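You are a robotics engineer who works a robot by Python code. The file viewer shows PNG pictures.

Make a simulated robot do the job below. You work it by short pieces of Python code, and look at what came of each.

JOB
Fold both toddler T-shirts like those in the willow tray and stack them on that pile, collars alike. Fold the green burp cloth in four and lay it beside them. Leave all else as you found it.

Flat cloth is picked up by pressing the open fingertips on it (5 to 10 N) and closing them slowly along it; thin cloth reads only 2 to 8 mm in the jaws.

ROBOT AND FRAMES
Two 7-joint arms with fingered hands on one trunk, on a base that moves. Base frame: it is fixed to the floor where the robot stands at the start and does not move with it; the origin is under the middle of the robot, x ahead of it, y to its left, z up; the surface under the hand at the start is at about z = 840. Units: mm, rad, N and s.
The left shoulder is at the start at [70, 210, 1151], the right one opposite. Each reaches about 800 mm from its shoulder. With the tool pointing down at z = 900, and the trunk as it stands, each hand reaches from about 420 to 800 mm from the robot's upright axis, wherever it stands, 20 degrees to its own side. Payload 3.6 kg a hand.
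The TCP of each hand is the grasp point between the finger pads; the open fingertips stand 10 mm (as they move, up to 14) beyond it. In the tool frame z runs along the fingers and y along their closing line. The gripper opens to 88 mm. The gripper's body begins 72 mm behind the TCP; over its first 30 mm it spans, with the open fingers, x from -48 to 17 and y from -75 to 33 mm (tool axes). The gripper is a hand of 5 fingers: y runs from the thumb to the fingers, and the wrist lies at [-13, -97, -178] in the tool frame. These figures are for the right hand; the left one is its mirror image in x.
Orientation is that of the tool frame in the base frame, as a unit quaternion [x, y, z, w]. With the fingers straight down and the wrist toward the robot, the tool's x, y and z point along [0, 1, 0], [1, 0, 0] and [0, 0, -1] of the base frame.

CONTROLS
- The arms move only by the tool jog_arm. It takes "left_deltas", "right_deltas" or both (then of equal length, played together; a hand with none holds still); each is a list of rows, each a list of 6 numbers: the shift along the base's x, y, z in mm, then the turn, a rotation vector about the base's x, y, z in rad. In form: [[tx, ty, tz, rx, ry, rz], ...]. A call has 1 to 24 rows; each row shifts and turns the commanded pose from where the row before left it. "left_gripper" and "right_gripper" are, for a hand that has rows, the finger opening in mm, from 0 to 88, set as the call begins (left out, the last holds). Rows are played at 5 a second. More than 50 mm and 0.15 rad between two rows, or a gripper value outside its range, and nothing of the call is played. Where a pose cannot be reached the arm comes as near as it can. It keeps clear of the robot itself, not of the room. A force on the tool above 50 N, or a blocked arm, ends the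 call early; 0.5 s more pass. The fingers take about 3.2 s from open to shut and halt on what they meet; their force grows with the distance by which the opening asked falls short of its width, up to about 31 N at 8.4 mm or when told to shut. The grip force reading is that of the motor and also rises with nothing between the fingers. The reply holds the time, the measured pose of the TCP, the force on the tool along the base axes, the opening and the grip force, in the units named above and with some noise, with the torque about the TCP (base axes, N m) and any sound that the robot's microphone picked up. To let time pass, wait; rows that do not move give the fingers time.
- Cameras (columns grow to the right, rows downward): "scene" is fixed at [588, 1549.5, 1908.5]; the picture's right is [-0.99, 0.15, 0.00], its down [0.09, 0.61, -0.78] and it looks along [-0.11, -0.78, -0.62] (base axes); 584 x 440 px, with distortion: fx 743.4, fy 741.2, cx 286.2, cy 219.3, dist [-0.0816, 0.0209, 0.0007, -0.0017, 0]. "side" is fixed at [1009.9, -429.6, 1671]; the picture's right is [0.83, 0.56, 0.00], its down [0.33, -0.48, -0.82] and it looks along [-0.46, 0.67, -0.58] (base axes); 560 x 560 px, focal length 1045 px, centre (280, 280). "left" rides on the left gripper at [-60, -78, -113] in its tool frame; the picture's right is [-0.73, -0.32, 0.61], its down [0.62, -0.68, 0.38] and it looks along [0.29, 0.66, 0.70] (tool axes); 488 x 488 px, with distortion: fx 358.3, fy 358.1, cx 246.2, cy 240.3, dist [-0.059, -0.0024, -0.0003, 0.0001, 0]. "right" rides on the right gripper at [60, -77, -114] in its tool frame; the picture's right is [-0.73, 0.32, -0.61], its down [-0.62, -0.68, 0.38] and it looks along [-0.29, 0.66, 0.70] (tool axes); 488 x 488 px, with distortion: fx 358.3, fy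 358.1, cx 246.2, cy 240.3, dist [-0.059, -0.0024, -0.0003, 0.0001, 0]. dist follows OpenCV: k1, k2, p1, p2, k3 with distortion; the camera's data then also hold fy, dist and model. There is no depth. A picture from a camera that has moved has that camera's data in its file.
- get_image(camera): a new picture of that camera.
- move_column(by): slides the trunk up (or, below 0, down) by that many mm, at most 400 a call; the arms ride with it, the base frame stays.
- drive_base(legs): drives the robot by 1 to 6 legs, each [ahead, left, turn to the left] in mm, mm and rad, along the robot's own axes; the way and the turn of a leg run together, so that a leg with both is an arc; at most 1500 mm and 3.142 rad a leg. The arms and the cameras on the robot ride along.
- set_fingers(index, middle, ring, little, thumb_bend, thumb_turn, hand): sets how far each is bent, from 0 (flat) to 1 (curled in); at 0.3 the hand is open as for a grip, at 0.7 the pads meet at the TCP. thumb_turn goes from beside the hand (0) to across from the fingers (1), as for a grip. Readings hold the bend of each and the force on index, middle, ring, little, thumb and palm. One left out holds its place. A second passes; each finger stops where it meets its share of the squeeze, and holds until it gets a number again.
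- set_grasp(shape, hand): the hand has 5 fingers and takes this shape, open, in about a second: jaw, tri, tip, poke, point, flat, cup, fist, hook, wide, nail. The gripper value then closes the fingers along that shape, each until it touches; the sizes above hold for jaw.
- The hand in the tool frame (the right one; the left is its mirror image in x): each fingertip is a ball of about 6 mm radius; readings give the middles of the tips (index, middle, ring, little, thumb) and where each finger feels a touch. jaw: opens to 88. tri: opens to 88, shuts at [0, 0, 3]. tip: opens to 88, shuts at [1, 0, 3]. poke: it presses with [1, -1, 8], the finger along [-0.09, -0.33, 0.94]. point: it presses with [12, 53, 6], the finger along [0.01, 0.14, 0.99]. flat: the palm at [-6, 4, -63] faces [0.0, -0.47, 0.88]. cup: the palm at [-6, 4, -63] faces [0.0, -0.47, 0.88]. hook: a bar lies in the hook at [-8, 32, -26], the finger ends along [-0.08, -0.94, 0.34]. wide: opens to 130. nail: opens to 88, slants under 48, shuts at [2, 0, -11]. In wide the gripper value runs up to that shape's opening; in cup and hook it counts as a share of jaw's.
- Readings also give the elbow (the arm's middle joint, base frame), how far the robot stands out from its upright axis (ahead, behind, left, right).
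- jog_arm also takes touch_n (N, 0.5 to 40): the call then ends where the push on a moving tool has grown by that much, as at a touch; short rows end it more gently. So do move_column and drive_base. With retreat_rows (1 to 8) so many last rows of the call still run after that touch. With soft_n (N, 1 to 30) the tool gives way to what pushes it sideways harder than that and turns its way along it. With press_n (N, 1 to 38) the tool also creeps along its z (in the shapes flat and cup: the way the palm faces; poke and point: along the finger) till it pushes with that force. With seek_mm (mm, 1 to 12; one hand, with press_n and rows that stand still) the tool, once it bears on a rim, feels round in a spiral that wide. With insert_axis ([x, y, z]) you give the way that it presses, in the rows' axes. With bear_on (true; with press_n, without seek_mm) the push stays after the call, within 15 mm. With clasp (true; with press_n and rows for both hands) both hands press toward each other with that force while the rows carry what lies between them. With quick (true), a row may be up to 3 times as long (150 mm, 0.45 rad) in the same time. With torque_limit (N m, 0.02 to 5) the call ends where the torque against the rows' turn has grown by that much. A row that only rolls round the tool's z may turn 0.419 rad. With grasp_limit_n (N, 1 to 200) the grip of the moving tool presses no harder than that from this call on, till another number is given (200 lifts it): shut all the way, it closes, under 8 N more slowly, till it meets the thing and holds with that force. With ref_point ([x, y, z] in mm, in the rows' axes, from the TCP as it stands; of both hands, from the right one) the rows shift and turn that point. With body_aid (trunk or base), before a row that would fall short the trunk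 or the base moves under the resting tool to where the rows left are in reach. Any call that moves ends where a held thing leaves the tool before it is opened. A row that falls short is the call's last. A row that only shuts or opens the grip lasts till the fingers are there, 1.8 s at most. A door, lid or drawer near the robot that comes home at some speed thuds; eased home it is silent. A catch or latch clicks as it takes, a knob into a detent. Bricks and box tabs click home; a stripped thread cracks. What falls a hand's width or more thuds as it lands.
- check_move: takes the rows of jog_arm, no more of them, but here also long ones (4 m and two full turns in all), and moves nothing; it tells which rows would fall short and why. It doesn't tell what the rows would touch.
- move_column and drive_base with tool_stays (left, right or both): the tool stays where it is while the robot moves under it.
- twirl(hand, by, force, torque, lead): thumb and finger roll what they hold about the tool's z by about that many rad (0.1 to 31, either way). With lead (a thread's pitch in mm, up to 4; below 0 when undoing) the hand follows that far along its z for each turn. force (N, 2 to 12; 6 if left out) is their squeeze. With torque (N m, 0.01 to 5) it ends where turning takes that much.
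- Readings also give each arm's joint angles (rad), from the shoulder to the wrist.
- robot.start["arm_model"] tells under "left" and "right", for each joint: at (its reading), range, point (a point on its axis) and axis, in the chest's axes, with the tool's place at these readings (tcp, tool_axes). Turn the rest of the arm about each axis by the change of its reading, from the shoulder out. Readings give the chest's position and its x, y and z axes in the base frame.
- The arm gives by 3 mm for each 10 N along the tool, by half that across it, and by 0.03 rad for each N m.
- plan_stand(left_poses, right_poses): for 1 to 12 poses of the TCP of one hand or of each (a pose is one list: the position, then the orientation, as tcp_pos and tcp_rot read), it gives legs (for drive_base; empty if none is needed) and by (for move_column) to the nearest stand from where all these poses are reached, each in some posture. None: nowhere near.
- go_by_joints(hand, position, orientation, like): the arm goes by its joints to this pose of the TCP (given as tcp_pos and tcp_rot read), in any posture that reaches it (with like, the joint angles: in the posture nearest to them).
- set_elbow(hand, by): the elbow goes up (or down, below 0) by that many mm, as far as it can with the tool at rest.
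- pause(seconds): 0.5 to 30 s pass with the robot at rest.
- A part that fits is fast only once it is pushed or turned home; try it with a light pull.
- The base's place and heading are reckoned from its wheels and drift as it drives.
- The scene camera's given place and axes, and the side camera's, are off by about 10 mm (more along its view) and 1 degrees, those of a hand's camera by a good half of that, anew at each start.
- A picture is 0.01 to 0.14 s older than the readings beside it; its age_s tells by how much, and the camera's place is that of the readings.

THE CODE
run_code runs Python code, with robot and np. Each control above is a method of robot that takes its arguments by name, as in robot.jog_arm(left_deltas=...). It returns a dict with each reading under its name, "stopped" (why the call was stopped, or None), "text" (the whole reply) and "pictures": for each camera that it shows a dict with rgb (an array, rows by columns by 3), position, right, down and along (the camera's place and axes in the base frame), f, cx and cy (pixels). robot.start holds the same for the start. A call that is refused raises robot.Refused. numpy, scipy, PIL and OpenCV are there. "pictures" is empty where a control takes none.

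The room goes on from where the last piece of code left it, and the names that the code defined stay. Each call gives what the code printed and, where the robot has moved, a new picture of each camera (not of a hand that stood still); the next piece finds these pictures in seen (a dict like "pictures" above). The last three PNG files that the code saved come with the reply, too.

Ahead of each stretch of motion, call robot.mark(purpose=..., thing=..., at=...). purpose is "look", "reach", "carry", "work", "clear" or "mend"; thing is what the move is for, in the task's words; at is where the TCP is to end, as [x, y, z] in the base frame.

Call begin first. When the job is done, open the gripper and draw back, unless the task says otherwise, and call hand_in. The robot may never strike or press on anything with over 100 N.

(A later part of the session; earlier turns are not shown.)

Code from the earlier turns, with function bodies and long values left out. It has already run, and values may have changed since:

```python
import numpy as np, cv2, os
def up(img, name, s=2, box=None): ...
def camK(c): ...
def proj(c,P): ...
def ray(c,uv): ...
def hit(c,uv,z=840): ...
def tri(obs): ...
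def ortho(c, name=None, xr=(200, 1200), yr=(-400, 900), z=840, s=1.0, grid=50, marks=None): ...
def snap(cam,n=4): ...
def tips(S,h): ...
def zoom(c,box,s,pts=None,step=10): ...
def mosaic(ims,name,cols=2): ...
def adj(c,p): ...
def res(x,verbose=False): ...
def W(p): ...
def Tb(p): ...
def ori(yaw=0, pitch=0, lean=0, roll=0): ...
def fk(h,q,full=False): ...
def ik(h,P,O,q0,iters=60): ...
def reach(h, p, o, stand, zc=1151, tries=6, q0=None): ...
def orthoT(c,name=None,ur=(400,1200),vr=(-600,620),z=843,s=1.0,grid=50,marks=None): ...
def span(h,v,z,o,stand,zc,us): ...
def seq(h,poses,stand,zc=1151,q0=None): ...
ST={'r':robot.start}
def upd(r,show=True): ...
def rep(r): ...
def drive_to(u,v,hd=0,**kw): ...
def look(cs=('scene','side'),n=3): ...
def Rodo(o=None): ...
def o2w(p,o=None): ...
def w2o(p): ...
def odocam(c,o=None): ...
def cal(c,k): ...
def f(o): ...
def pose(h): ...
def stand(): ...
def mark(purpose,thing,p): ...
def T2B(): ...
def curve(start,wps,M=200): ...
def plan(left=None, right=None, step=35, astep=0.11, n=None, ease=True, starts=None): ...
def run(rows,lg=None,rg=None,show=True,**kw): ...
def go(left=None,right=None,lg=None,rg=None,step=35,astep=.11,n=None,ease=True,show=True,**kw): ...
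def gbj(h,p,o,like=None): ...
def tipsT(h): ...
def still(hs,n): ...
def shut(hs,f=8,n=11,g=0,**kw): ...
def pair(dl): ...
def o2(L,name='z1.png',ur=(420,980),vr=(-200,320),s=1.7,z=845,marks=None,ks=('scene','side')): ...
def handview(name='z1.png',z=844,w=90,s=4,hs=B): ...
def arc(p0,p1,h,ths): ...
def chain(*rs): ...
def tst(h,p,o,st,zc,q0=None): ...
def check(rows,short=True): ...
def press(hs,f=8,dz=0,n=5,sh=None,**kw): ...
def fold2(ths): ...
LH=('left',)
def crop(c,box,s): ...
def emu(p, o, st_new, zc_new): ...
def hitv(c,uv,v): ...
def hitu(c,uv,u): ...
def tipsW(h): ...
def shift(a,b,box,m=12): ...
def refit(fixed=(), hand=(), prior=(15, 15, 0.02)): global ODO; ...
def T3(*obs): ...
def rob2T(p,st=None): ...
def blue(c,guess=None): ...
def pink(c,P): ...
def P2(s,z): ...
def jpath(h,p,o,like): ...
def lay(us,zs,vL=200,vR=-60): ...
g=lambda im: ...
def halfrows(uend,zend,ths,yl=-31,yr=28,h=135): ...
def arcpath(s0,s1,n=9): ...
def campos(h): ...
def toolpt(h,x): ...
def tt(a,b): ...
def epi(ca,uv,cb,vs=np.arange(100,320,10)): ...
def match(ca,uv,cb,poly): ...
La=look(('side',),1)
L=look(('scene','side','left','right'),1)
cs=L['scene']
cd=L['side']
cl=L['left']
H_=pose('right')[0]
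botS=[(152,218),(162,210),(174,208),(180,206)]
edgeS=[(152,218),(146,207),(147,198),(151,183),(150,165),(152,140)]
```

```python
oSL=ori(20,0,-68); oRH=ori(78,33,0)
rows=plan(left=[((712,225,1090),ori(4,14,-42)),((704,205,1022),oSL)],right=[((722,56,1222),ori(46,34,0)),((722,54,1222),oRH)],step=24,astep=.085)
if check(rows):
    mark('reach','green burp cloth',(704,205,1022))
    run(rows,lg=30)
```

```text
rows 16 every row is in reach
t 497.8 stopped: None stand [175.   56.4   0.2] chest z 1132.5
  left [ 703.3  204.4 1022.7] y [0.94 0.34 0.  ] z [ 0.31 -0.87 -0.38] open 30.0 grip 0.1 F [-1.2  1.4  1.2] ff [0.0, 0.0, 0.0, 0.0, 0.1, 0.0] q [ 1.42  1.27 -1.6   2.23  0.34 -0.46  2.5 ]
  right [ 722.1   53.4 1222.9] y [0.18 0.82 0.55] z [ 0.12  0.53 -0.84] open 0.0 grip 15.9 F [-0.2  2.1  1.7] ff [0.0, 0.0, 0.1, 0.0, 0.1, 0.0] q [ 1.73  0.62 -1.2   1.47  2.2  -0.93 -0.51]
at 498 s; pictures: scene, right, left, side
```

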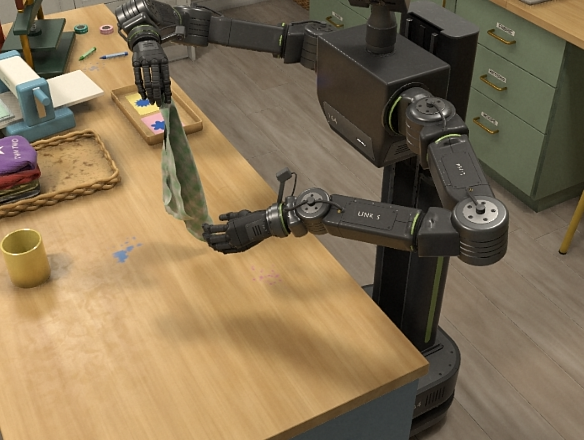

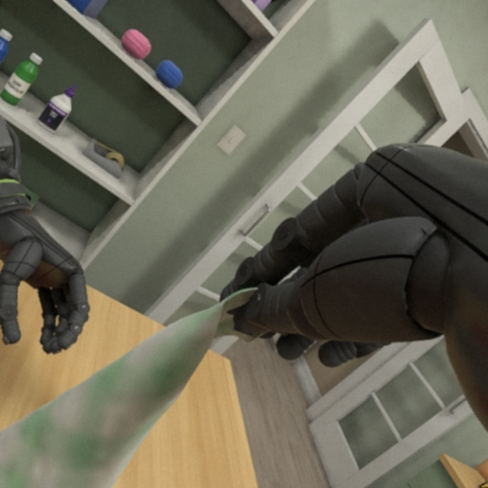

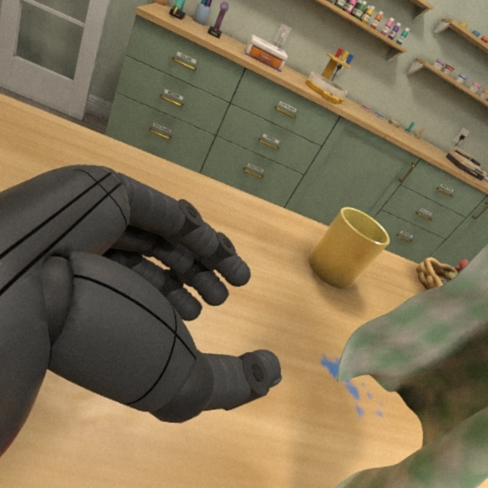

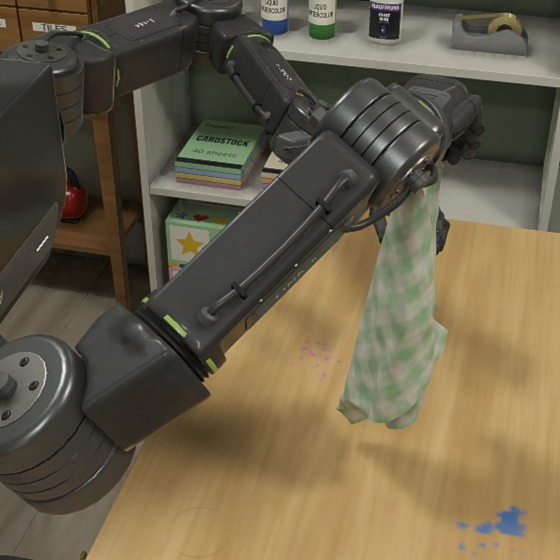

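```python
La=look(('left',),1); L=look(('scene','side','left'),1)
print(np.abs(La['left']['rgb'].astype(int)-L['left']['rgb'])[280:488,320:488].mean())
cs=L['scene']; cd=L['side']; cl=L['left']
mosaic([g(zoom(cs,(150,165,230,255),9)),g(zoom(cl,(300,230,488,488),3.14,None,20))],'z1.png')
```

```text
4.159750839438339
at 499 s; pictures: z1.png
```

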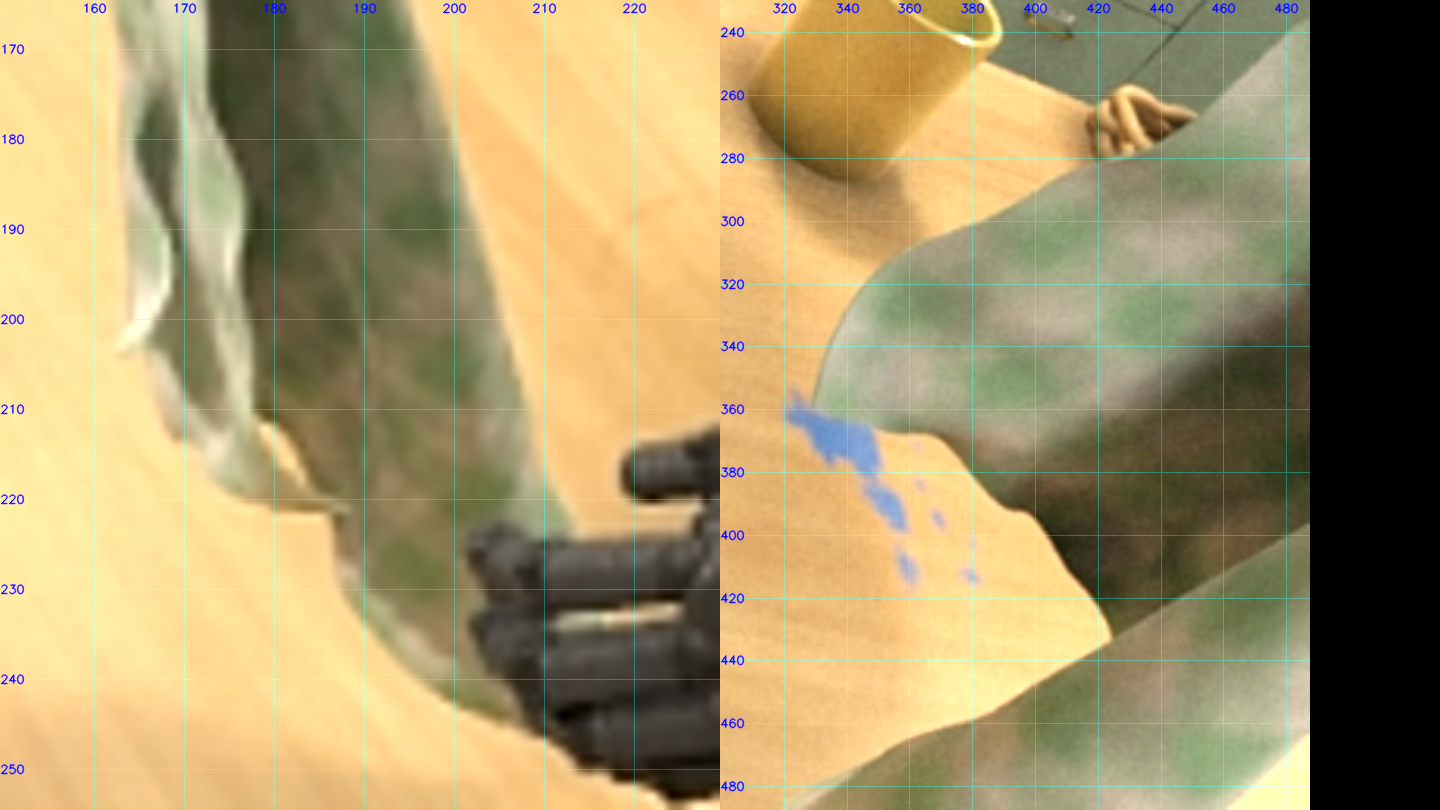

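```python
import time
for i in range(6):
    La=look(('left',),1); time.sleep(.4); L=look(('scene','left','side'),1)
    d=np.abs(cv2.blur(La['left']['rgb'],(5,5)).astype(int)-cv2.blur(L['left']['rgb'],(5,5)))[280:488,320:488].mean(); print(round(d,2))
    if d<1.0: break
cs=L['scene']; cd=L['side']; cl=L['left']
mosaic([g(zoom(cs,(150,165,230,255),9)),g(zoom(cl,(300,230,488,488),3.14,None,20))],'z1.png')
```

```text
9.74
10.1
12.25
5.32
2.14
15.95
at 499 s; pictures: z1.png
```

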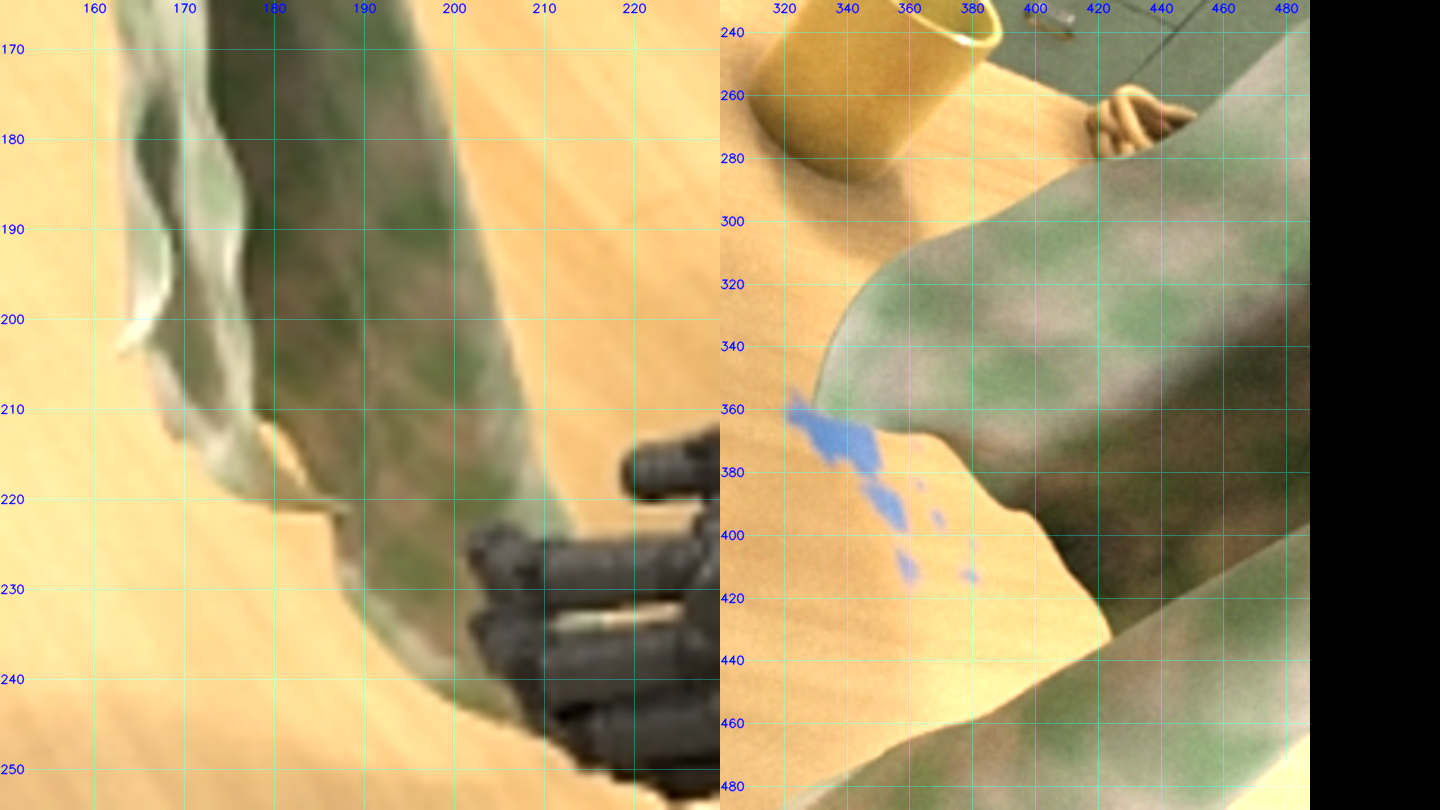

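```python
upd(robot.pause(seconds=5),False)
fr=[]
for i in range(4):
    L=look(('scene','left','side'),1); fr.append(L); time.sleep(.25)
print([round(np.abs(cv2.blur(a['left']['rgb'],(5,5)).astype(int)-cv2.blur(b['left']['rgb'],(5,5)))[280:488,320:488].mean(),2) for a,b in zip(fr[:-1],fr[1:])])
cs=L['scene']; cd=L['side']; cl=L['left']
mosaic([g(zoom(cs,(150,165,230,255),9)),g(zoom(cl,(300,230,488,488),3.14,None,20))],'z4.png')
```

```text
[np.float64(16.42), np.float64(10.15), np.float64(8.84)]
at 504 s; pictures: scene, side, z4.png
```

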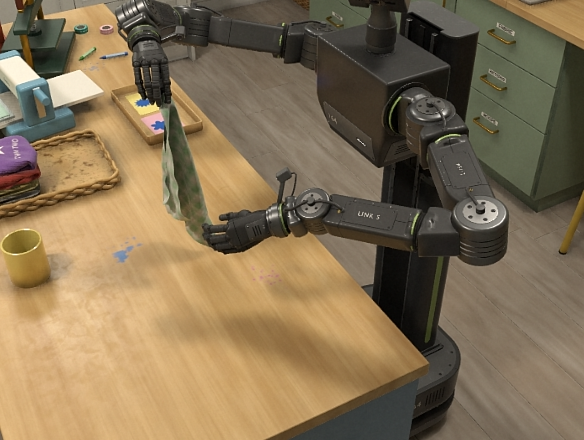

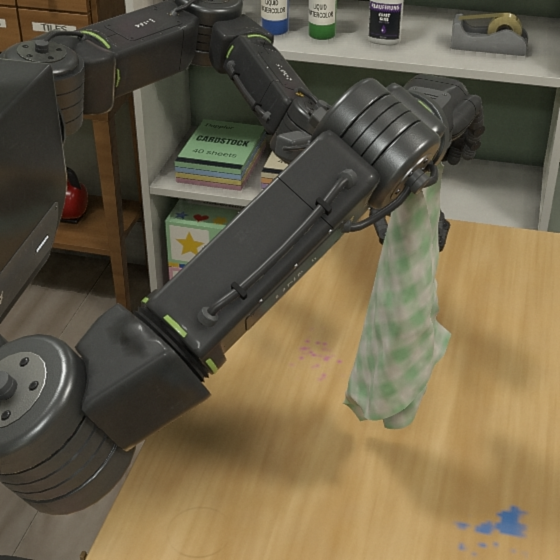

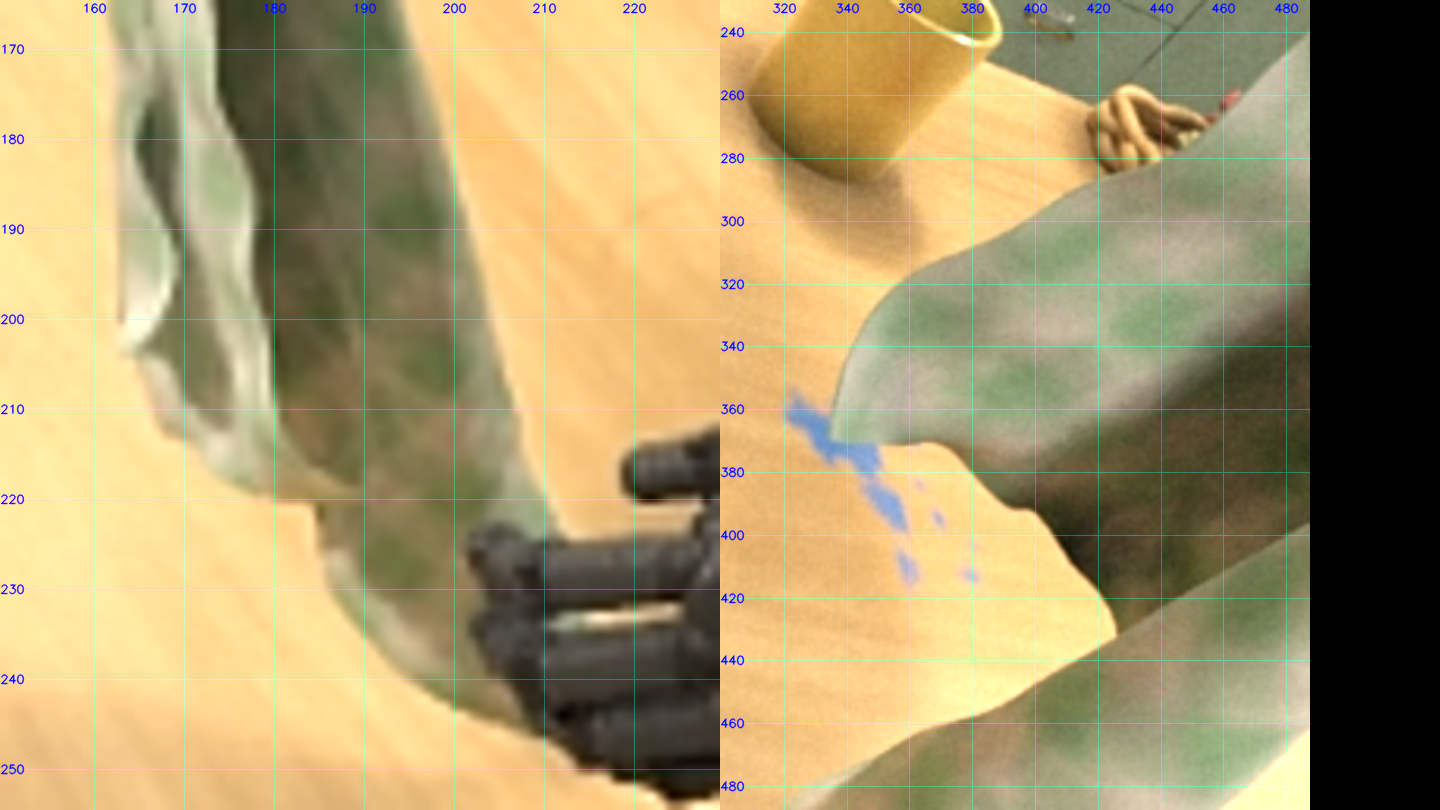

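```python
print('X',tt((cs,(189.5,220)),(cl,(335,370))))
e1=[(335,370),(338,345),(346,328),(358,316),(385,305),(420,286),(445,277),(488,240)]
for s_ in [(183,215),(180,208),(179,198),(177,185),(174,172)]: print('edge',s_,match(cs,s_,cl,e1))
b1=[(335,370),(355,372),(368,371),(380,382),(390,391),(400,393),(412,412),(426,432)]
for s_ in [(184,220.5),(178,220),(173,217),(167,212)]: print('bottom',s_,match(cs,s_,cl,b1))
mosaic([crop(f['left'],(300,260,488,488),2.4) for f in fr],'z5.png',4)
```

```text
X ([723.0, 125.0, 981.0], [1.3, 1.3], 250)
edge (183, 215) (0.1, array([ 737.,  129., 1003.]), array([349., 325.]))
edge (180, 208) (0.1, array([ 739.,  122., 1017.]), array([373., 310.]))
edge (179, 198) (0.4, array([ 737.,  116., 1037.]), array([407., 293.]))
edge (177, 185) (0.4, array([ 734.,  107., 1061.]), array([453., 270.]))
edge (174, 172) (3.7, array([ 736.,  100., 1085.]), array([488., 240.]))
bottom (184, 220.5) (0.0, array([730., 110., 973.]), array([348., 371.]))
bottom (178, 220) (0.1, array([737.,  95., 967.]), array([359., 372.]))
bottom (173, 217) (0.0, array([740.,  74., 961.]), array([377., 379.]))
bottom (167, 212) (0.1, array([738.,  31., 945.]), array([408., 405.]))
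at 504 s; pictures: z5.png
```

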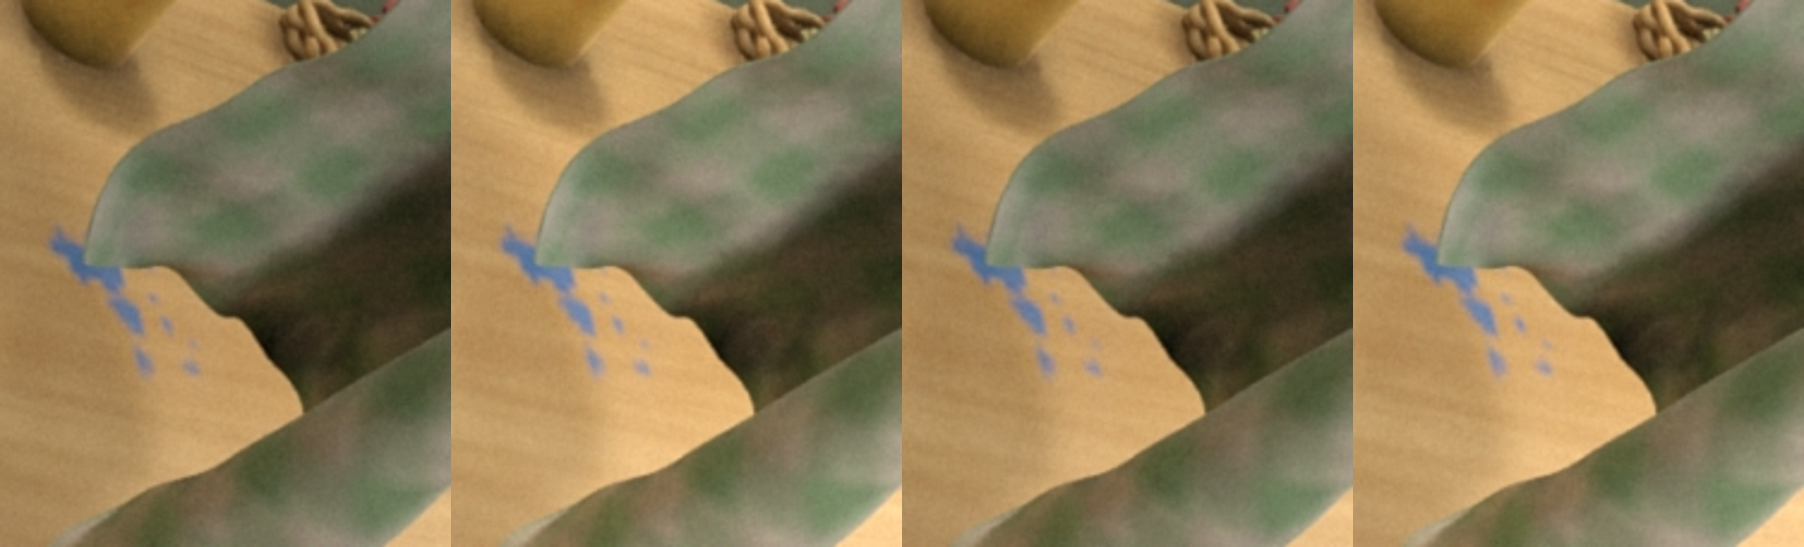

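```python
zL=oSL.as_matrix()[:,2]; pX=np.array([733.,113,990.])
rows=plan(left=[(pX-45*zL,oSL),(pX,oSL)],step=18)
if check(rows):
    mark('reach','green burp cloth',pX)
    run(rows)
    L=look(('left',),1); cl=L['left']
    mosaic([g(crop(cl,(90,150,390,450),3))],'z1.png',1)
```

```text
rows 8 every row is in reach
t 506.2 stopped: None stand [175.   56.4   0.2] chest z 1132.0
  left [733.2 112.8 989.4] y [ 0.94  0.34 -0.  ] z [ 0.32 -0.87 -0.38] open 30.0 grip 0.1 F [-1.8  1.2  0.8] ff [0.0, 0.1, 0.0, 0.0, 0.0, 0.0] q [ 1.29  0.93 -1.53  2.11  0.15 -0.68  2.63]
  right [ 722.    53.  1222.7] y [0.18 0.82 0.55] z [ 0.12  0.53 -0.84] open 0.0 grip 14.9 F [-0.4  2.6  1.7] ff [0.1, 0.0, 0.0, 0.0, 0.0, 0.1] q [ 1.74  0.62 -1.22  1.47  2.22 -0.92 -0.52]
at 506 s; pictures: scene, left, side, z1.png
```

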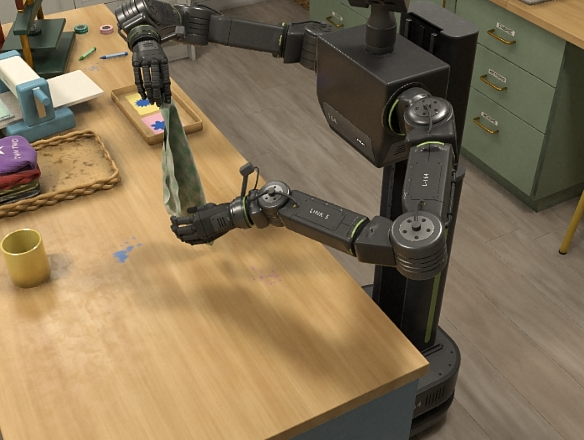

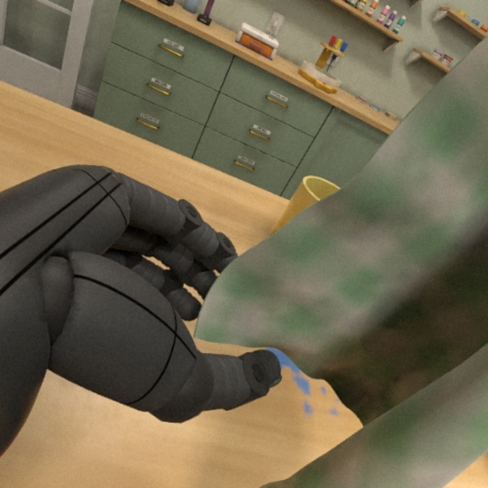

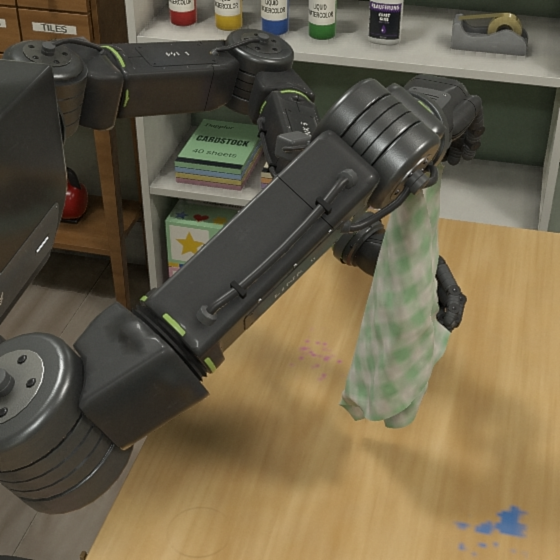

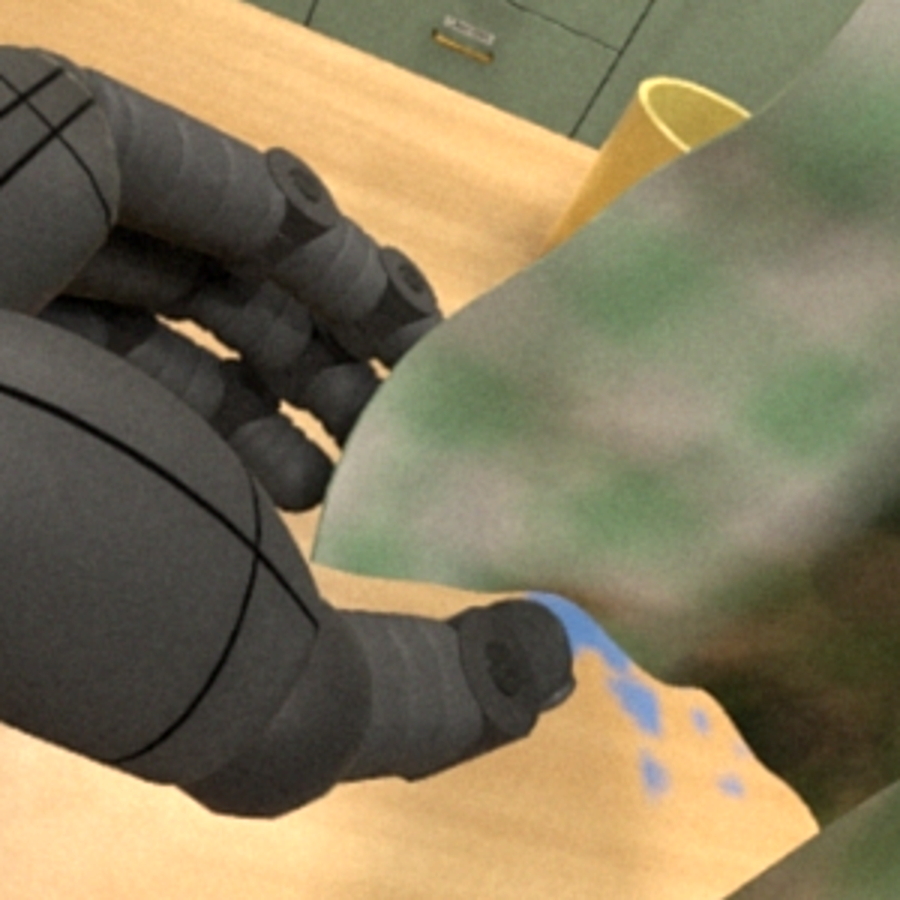

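```python
shut(LH,0,7,grasp_limit_n=13)
print(ST['r']['left_fingertips'])
c0=(pose('left')[0]+pose('right')[0])/2; print(np.linalg.norm(pose('left')[0]-pose('right')[0]))
wl=[];wr=[]
for s,ang in [(.35,50),(.7,24),(1,0)]:
    c=c0+(np.array([800,60,1130.])-c0)*s+[0,0,28*np.sin(np.pi*s)]; d=np.array([0,np.cos(np.radians(ang)),-np.sin(np.radians(ang))])*118.5
    wl.append((c+d,ori(20-38*s,25*s,-68*(1-s)))); wr.append((c-d,ori(78,33-23*s,-20*s)))
rows=plan(left=wl,right=wr,step=24,astep=.09)
if ST['r']['left_grasp_force']>8 and check(rows):
    mark('work','green burp cloth',wl[-1][0])
    run(rows)
```

```text
t 508.7 stopped: None stand [175.   56.4   0.2] chest z 1132.0
  left [733.2 112.8 989.4] y [ 0.94  0.34 -0.  ] z [ 0.32 -0.87 -0.38] open 0.0 grip 13.5 F [-1.8  1.4  1. ] ff [0.0, 0.1, 0.0, 0.1, 0.0, 0.0] q [ 1.29  0.93 -1.53  2.11  0.15 -0.68  2.63]
  right [ 722.1   52.9 1222.7] y [0.18 0.82 0.55] z [ 0.12  0.53 -0.84] open 0.0 grip 15.0 F [0.  2.8 1.6] ff [0.0, 0.1, 0.1, 0.0, 0.0, 0.1] q [ 1.74  0.62 -1.22  1.47  2.22 -0.92 -0.52]
[[-9.7, 3.3, 3.4], [10.3, -2.5, 2.9], [22.9, -2.3, 0.4], [36.9, 0.0, -10.0], [-1.5, -2.7, 4.3]]
241.10798410670682
rows 18 every row is in reach
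t 513.1 stopped: None stand [175.   56.4   0.2] chest z 1131.6
  left [ 800.4  177.2 1130.4] y [ 0.86 -0.28  0.43] z [ 0.41 -0.13 -0.9 ] open 0.0 grip 13.3 F [ 0.3 -3.7 -0.2] ff [0.1, 0.0, 0.0, 0.1, 0.0, 0.0] q [ 2.2   0.75 -2.02  1.81  1.1  -0.7   1.09]
  right [ 800.   -58.3 1130. ] y [0.2  0.96 0.18] z [ 0.36  0.09 -0.93] open 0.0 grip 14.8 F [-0.6  4.3  0.6] ff [0.0, 0.1, 0.0, 0.0, 0.0, 0.1] q [ 1.76  0.7  -1.37  1.39  1.91 -1.06 -0.76]
at 513 s; pictures: scene, right, left, side
```

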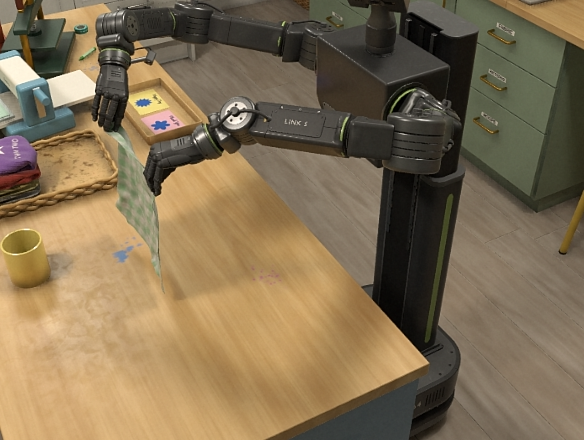

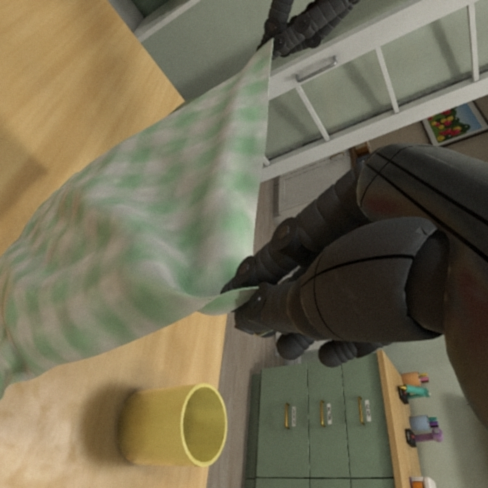

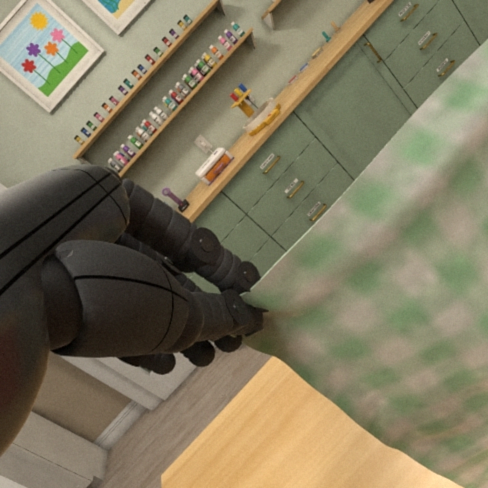

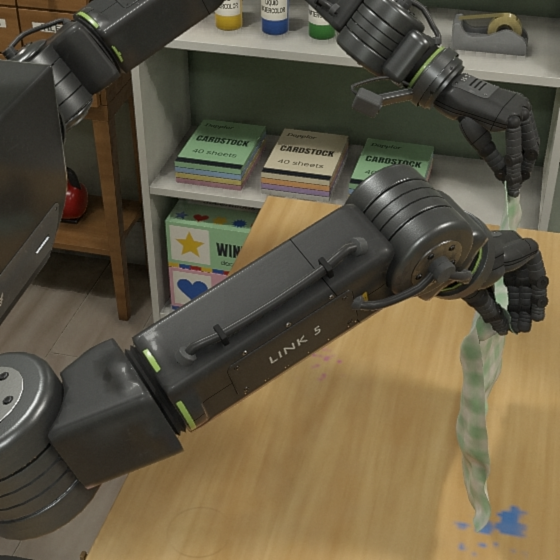

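```python
L=look(('scene','side','left','right'),1); cs=L['scene']; cd=L['side']
mosaic([g(zoom(cs,(90,110,190,305),5)),g(zoom(cd,(430,290,550,545),3.82))],'z4.png')
print(hitv(cs,[(162,290)],185).round(),hitv(cd,[(478,530)],-60).round(),hitv(cs,[(117,207)],-60).round())
```

```text
[[818. 185. 884.]] [[810. -60. 880.]] [[819. -60. 929.]]
at 514 s; pictures: z4.png
```

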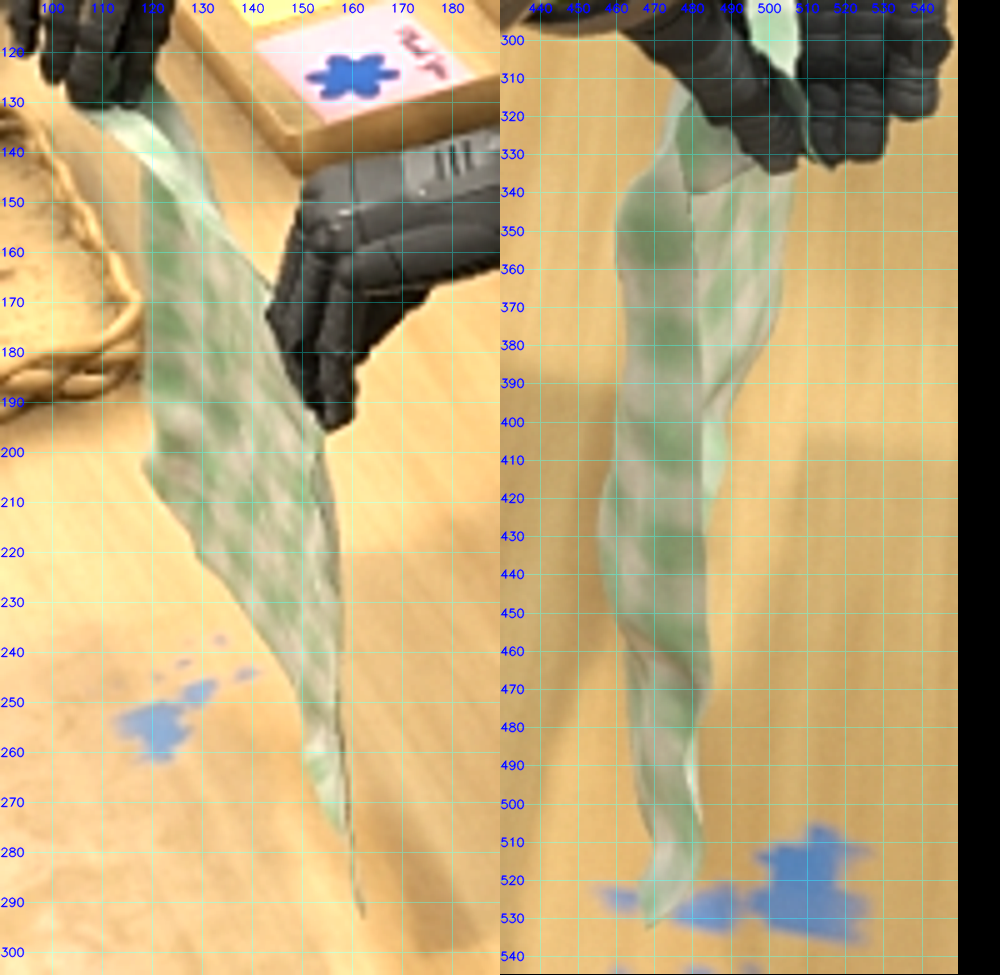

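```python
print(T3((cs,(118,202)),(cd,(468,532))))
way=[(838,1108,26,-24),(818,1080,26,-22),(750,1040,24,-20),(670,982,18,-16),(608,928,12,-12)]
rows=plan(left=[((u,175,z),ori(-18,p)) for u,z,p,l in way],right=[((u,-56,z),ori(80,8,l)) for u,z,p,l in way],step=20)
if check(rows):
    mark('work','green burp cloth',(608,175,928))
    run(rows)
    L=look(('scene','side','left','right'),2); cs=L['scene']; cd=L['side']; cl=L['left']; cr=L['right']
    o2(L,'z1.png',ur=(560,880),vr=(-130,250),s=2.4,z=843)
```

```text
([803.0, -96.0, 914.0], [3.2, 3.2])
rows 20 every row is in reach
t 519.7 stopped: None stand [175.   56.4   0.2] chest z 1130.9
  left [608.2 176.6 927.4] y [ 0.93 -0.3   0.2 ] z [ 0.19 -0.06 -0.98] open 0.0 grip 12.7 F [-0.2 -1.8  0.5] ff [0.0, 0.1, 0.0, 0.0, 0.0, 0.0] q [ 1.9   0.94 -2.14  2.5   0.52 -1.09  1.59]
  right [607.8 -56.6 928.3] y [0.18 0.97 0.14] z [ 0.24  0.09 -0.97] open 0.0 grip 15.1 F [-0.4  2.2  1.1] ff [0.1, 0.0, 0.0, 0.0, 0.0, 0.0] q [ 1.5   1.13 -1.64  2.25  1.5  -0.68 -0.35]
at 520 s; pictures: scene, right, left, side, z1.png
```

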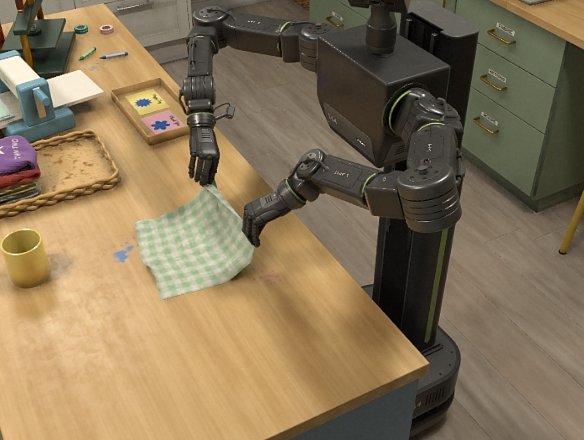

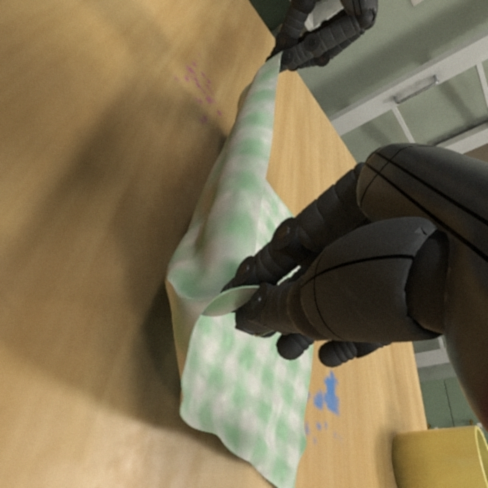

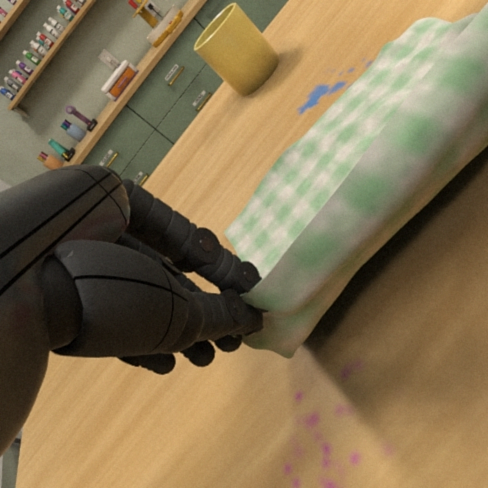

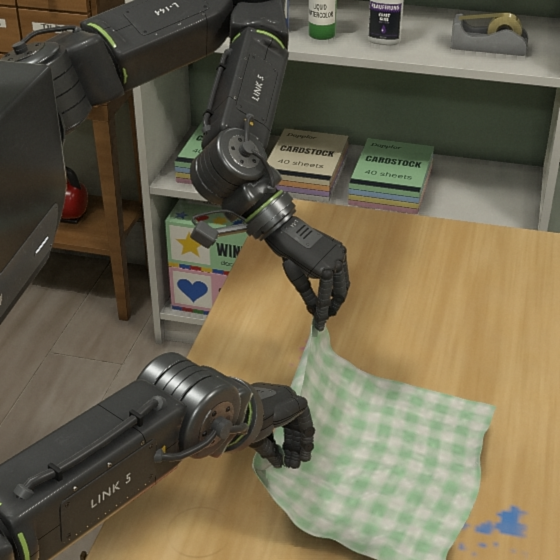

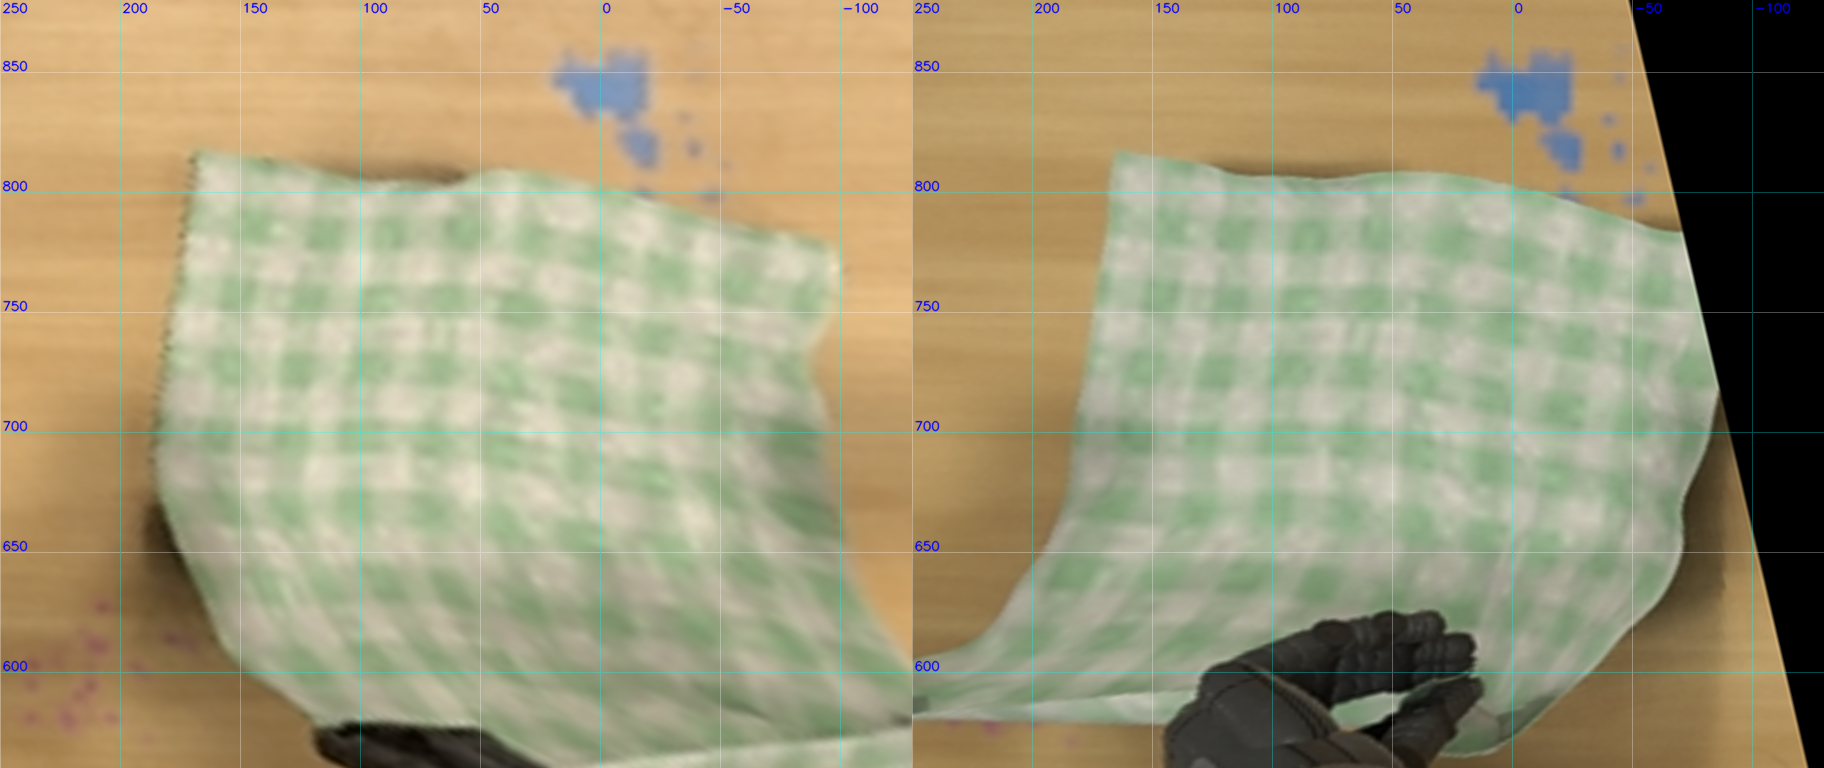

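```python
wl=[((655,172,948),ori(-17,8)),((725,164,938),ori(-16,2)),((775,158,895),ori(-15,-4)),((795,156,864),ori(-14,-8))]
wr=[((643,-58,948),ori(81,8,-8)),((703,-65,938),ori(82,10,-2)),((749,-70,895),ori(83,12,3)),((767,-72,864),ori(83,14,6))]
rows=plan(left=wl,right=wr,step=18)
if check(rows):
    mark('work','green burp cloth',wl[-1][0])
    run(rows)
    L=look(('scene','side','left','right'),2); cs=L['scene']; cd=L['side']; cl=L['left']; cr=L['right']
    o2(L,'z1.png',ur=(600,880),vr=(-130,250),s=2.4,z=844)
    handview('z2.png',z=843,w=80,s=5)
```

```text
rows 16 every row is in reach
t 523.5 stopped: None stand [175.   56.4   0.2] chest z 1131.5
  left [794.4 156.4 864.3] y [ 0.96 -0.24 -0.14] z [-0.13  0.03 -0.99] open 0.0 grip 13.1 F [-0.6 -0.2  0.4] ff [0.1, 0.0, 0.1, 0.0, 0.0, 0.1] q [ 1.75  0.44 -2.11  1.43  1.39 -0.77  0.9 ]
  right [767.  -72.6 863.7] y [0.12 0.96 0.25] z [-0.07  0.26 -0.96] open 0.0 grip 14.8 F [0.4 1.2 1.3] ff [0.1, 0.0, 0.0, 0.1, 0.0, 0.0] q [ 1.27  0.63 -1.42  1.07  2.26 -1.13 -1.26]
at 524 s; pictures: scene, right, left, side, z1.png, z2.png
```

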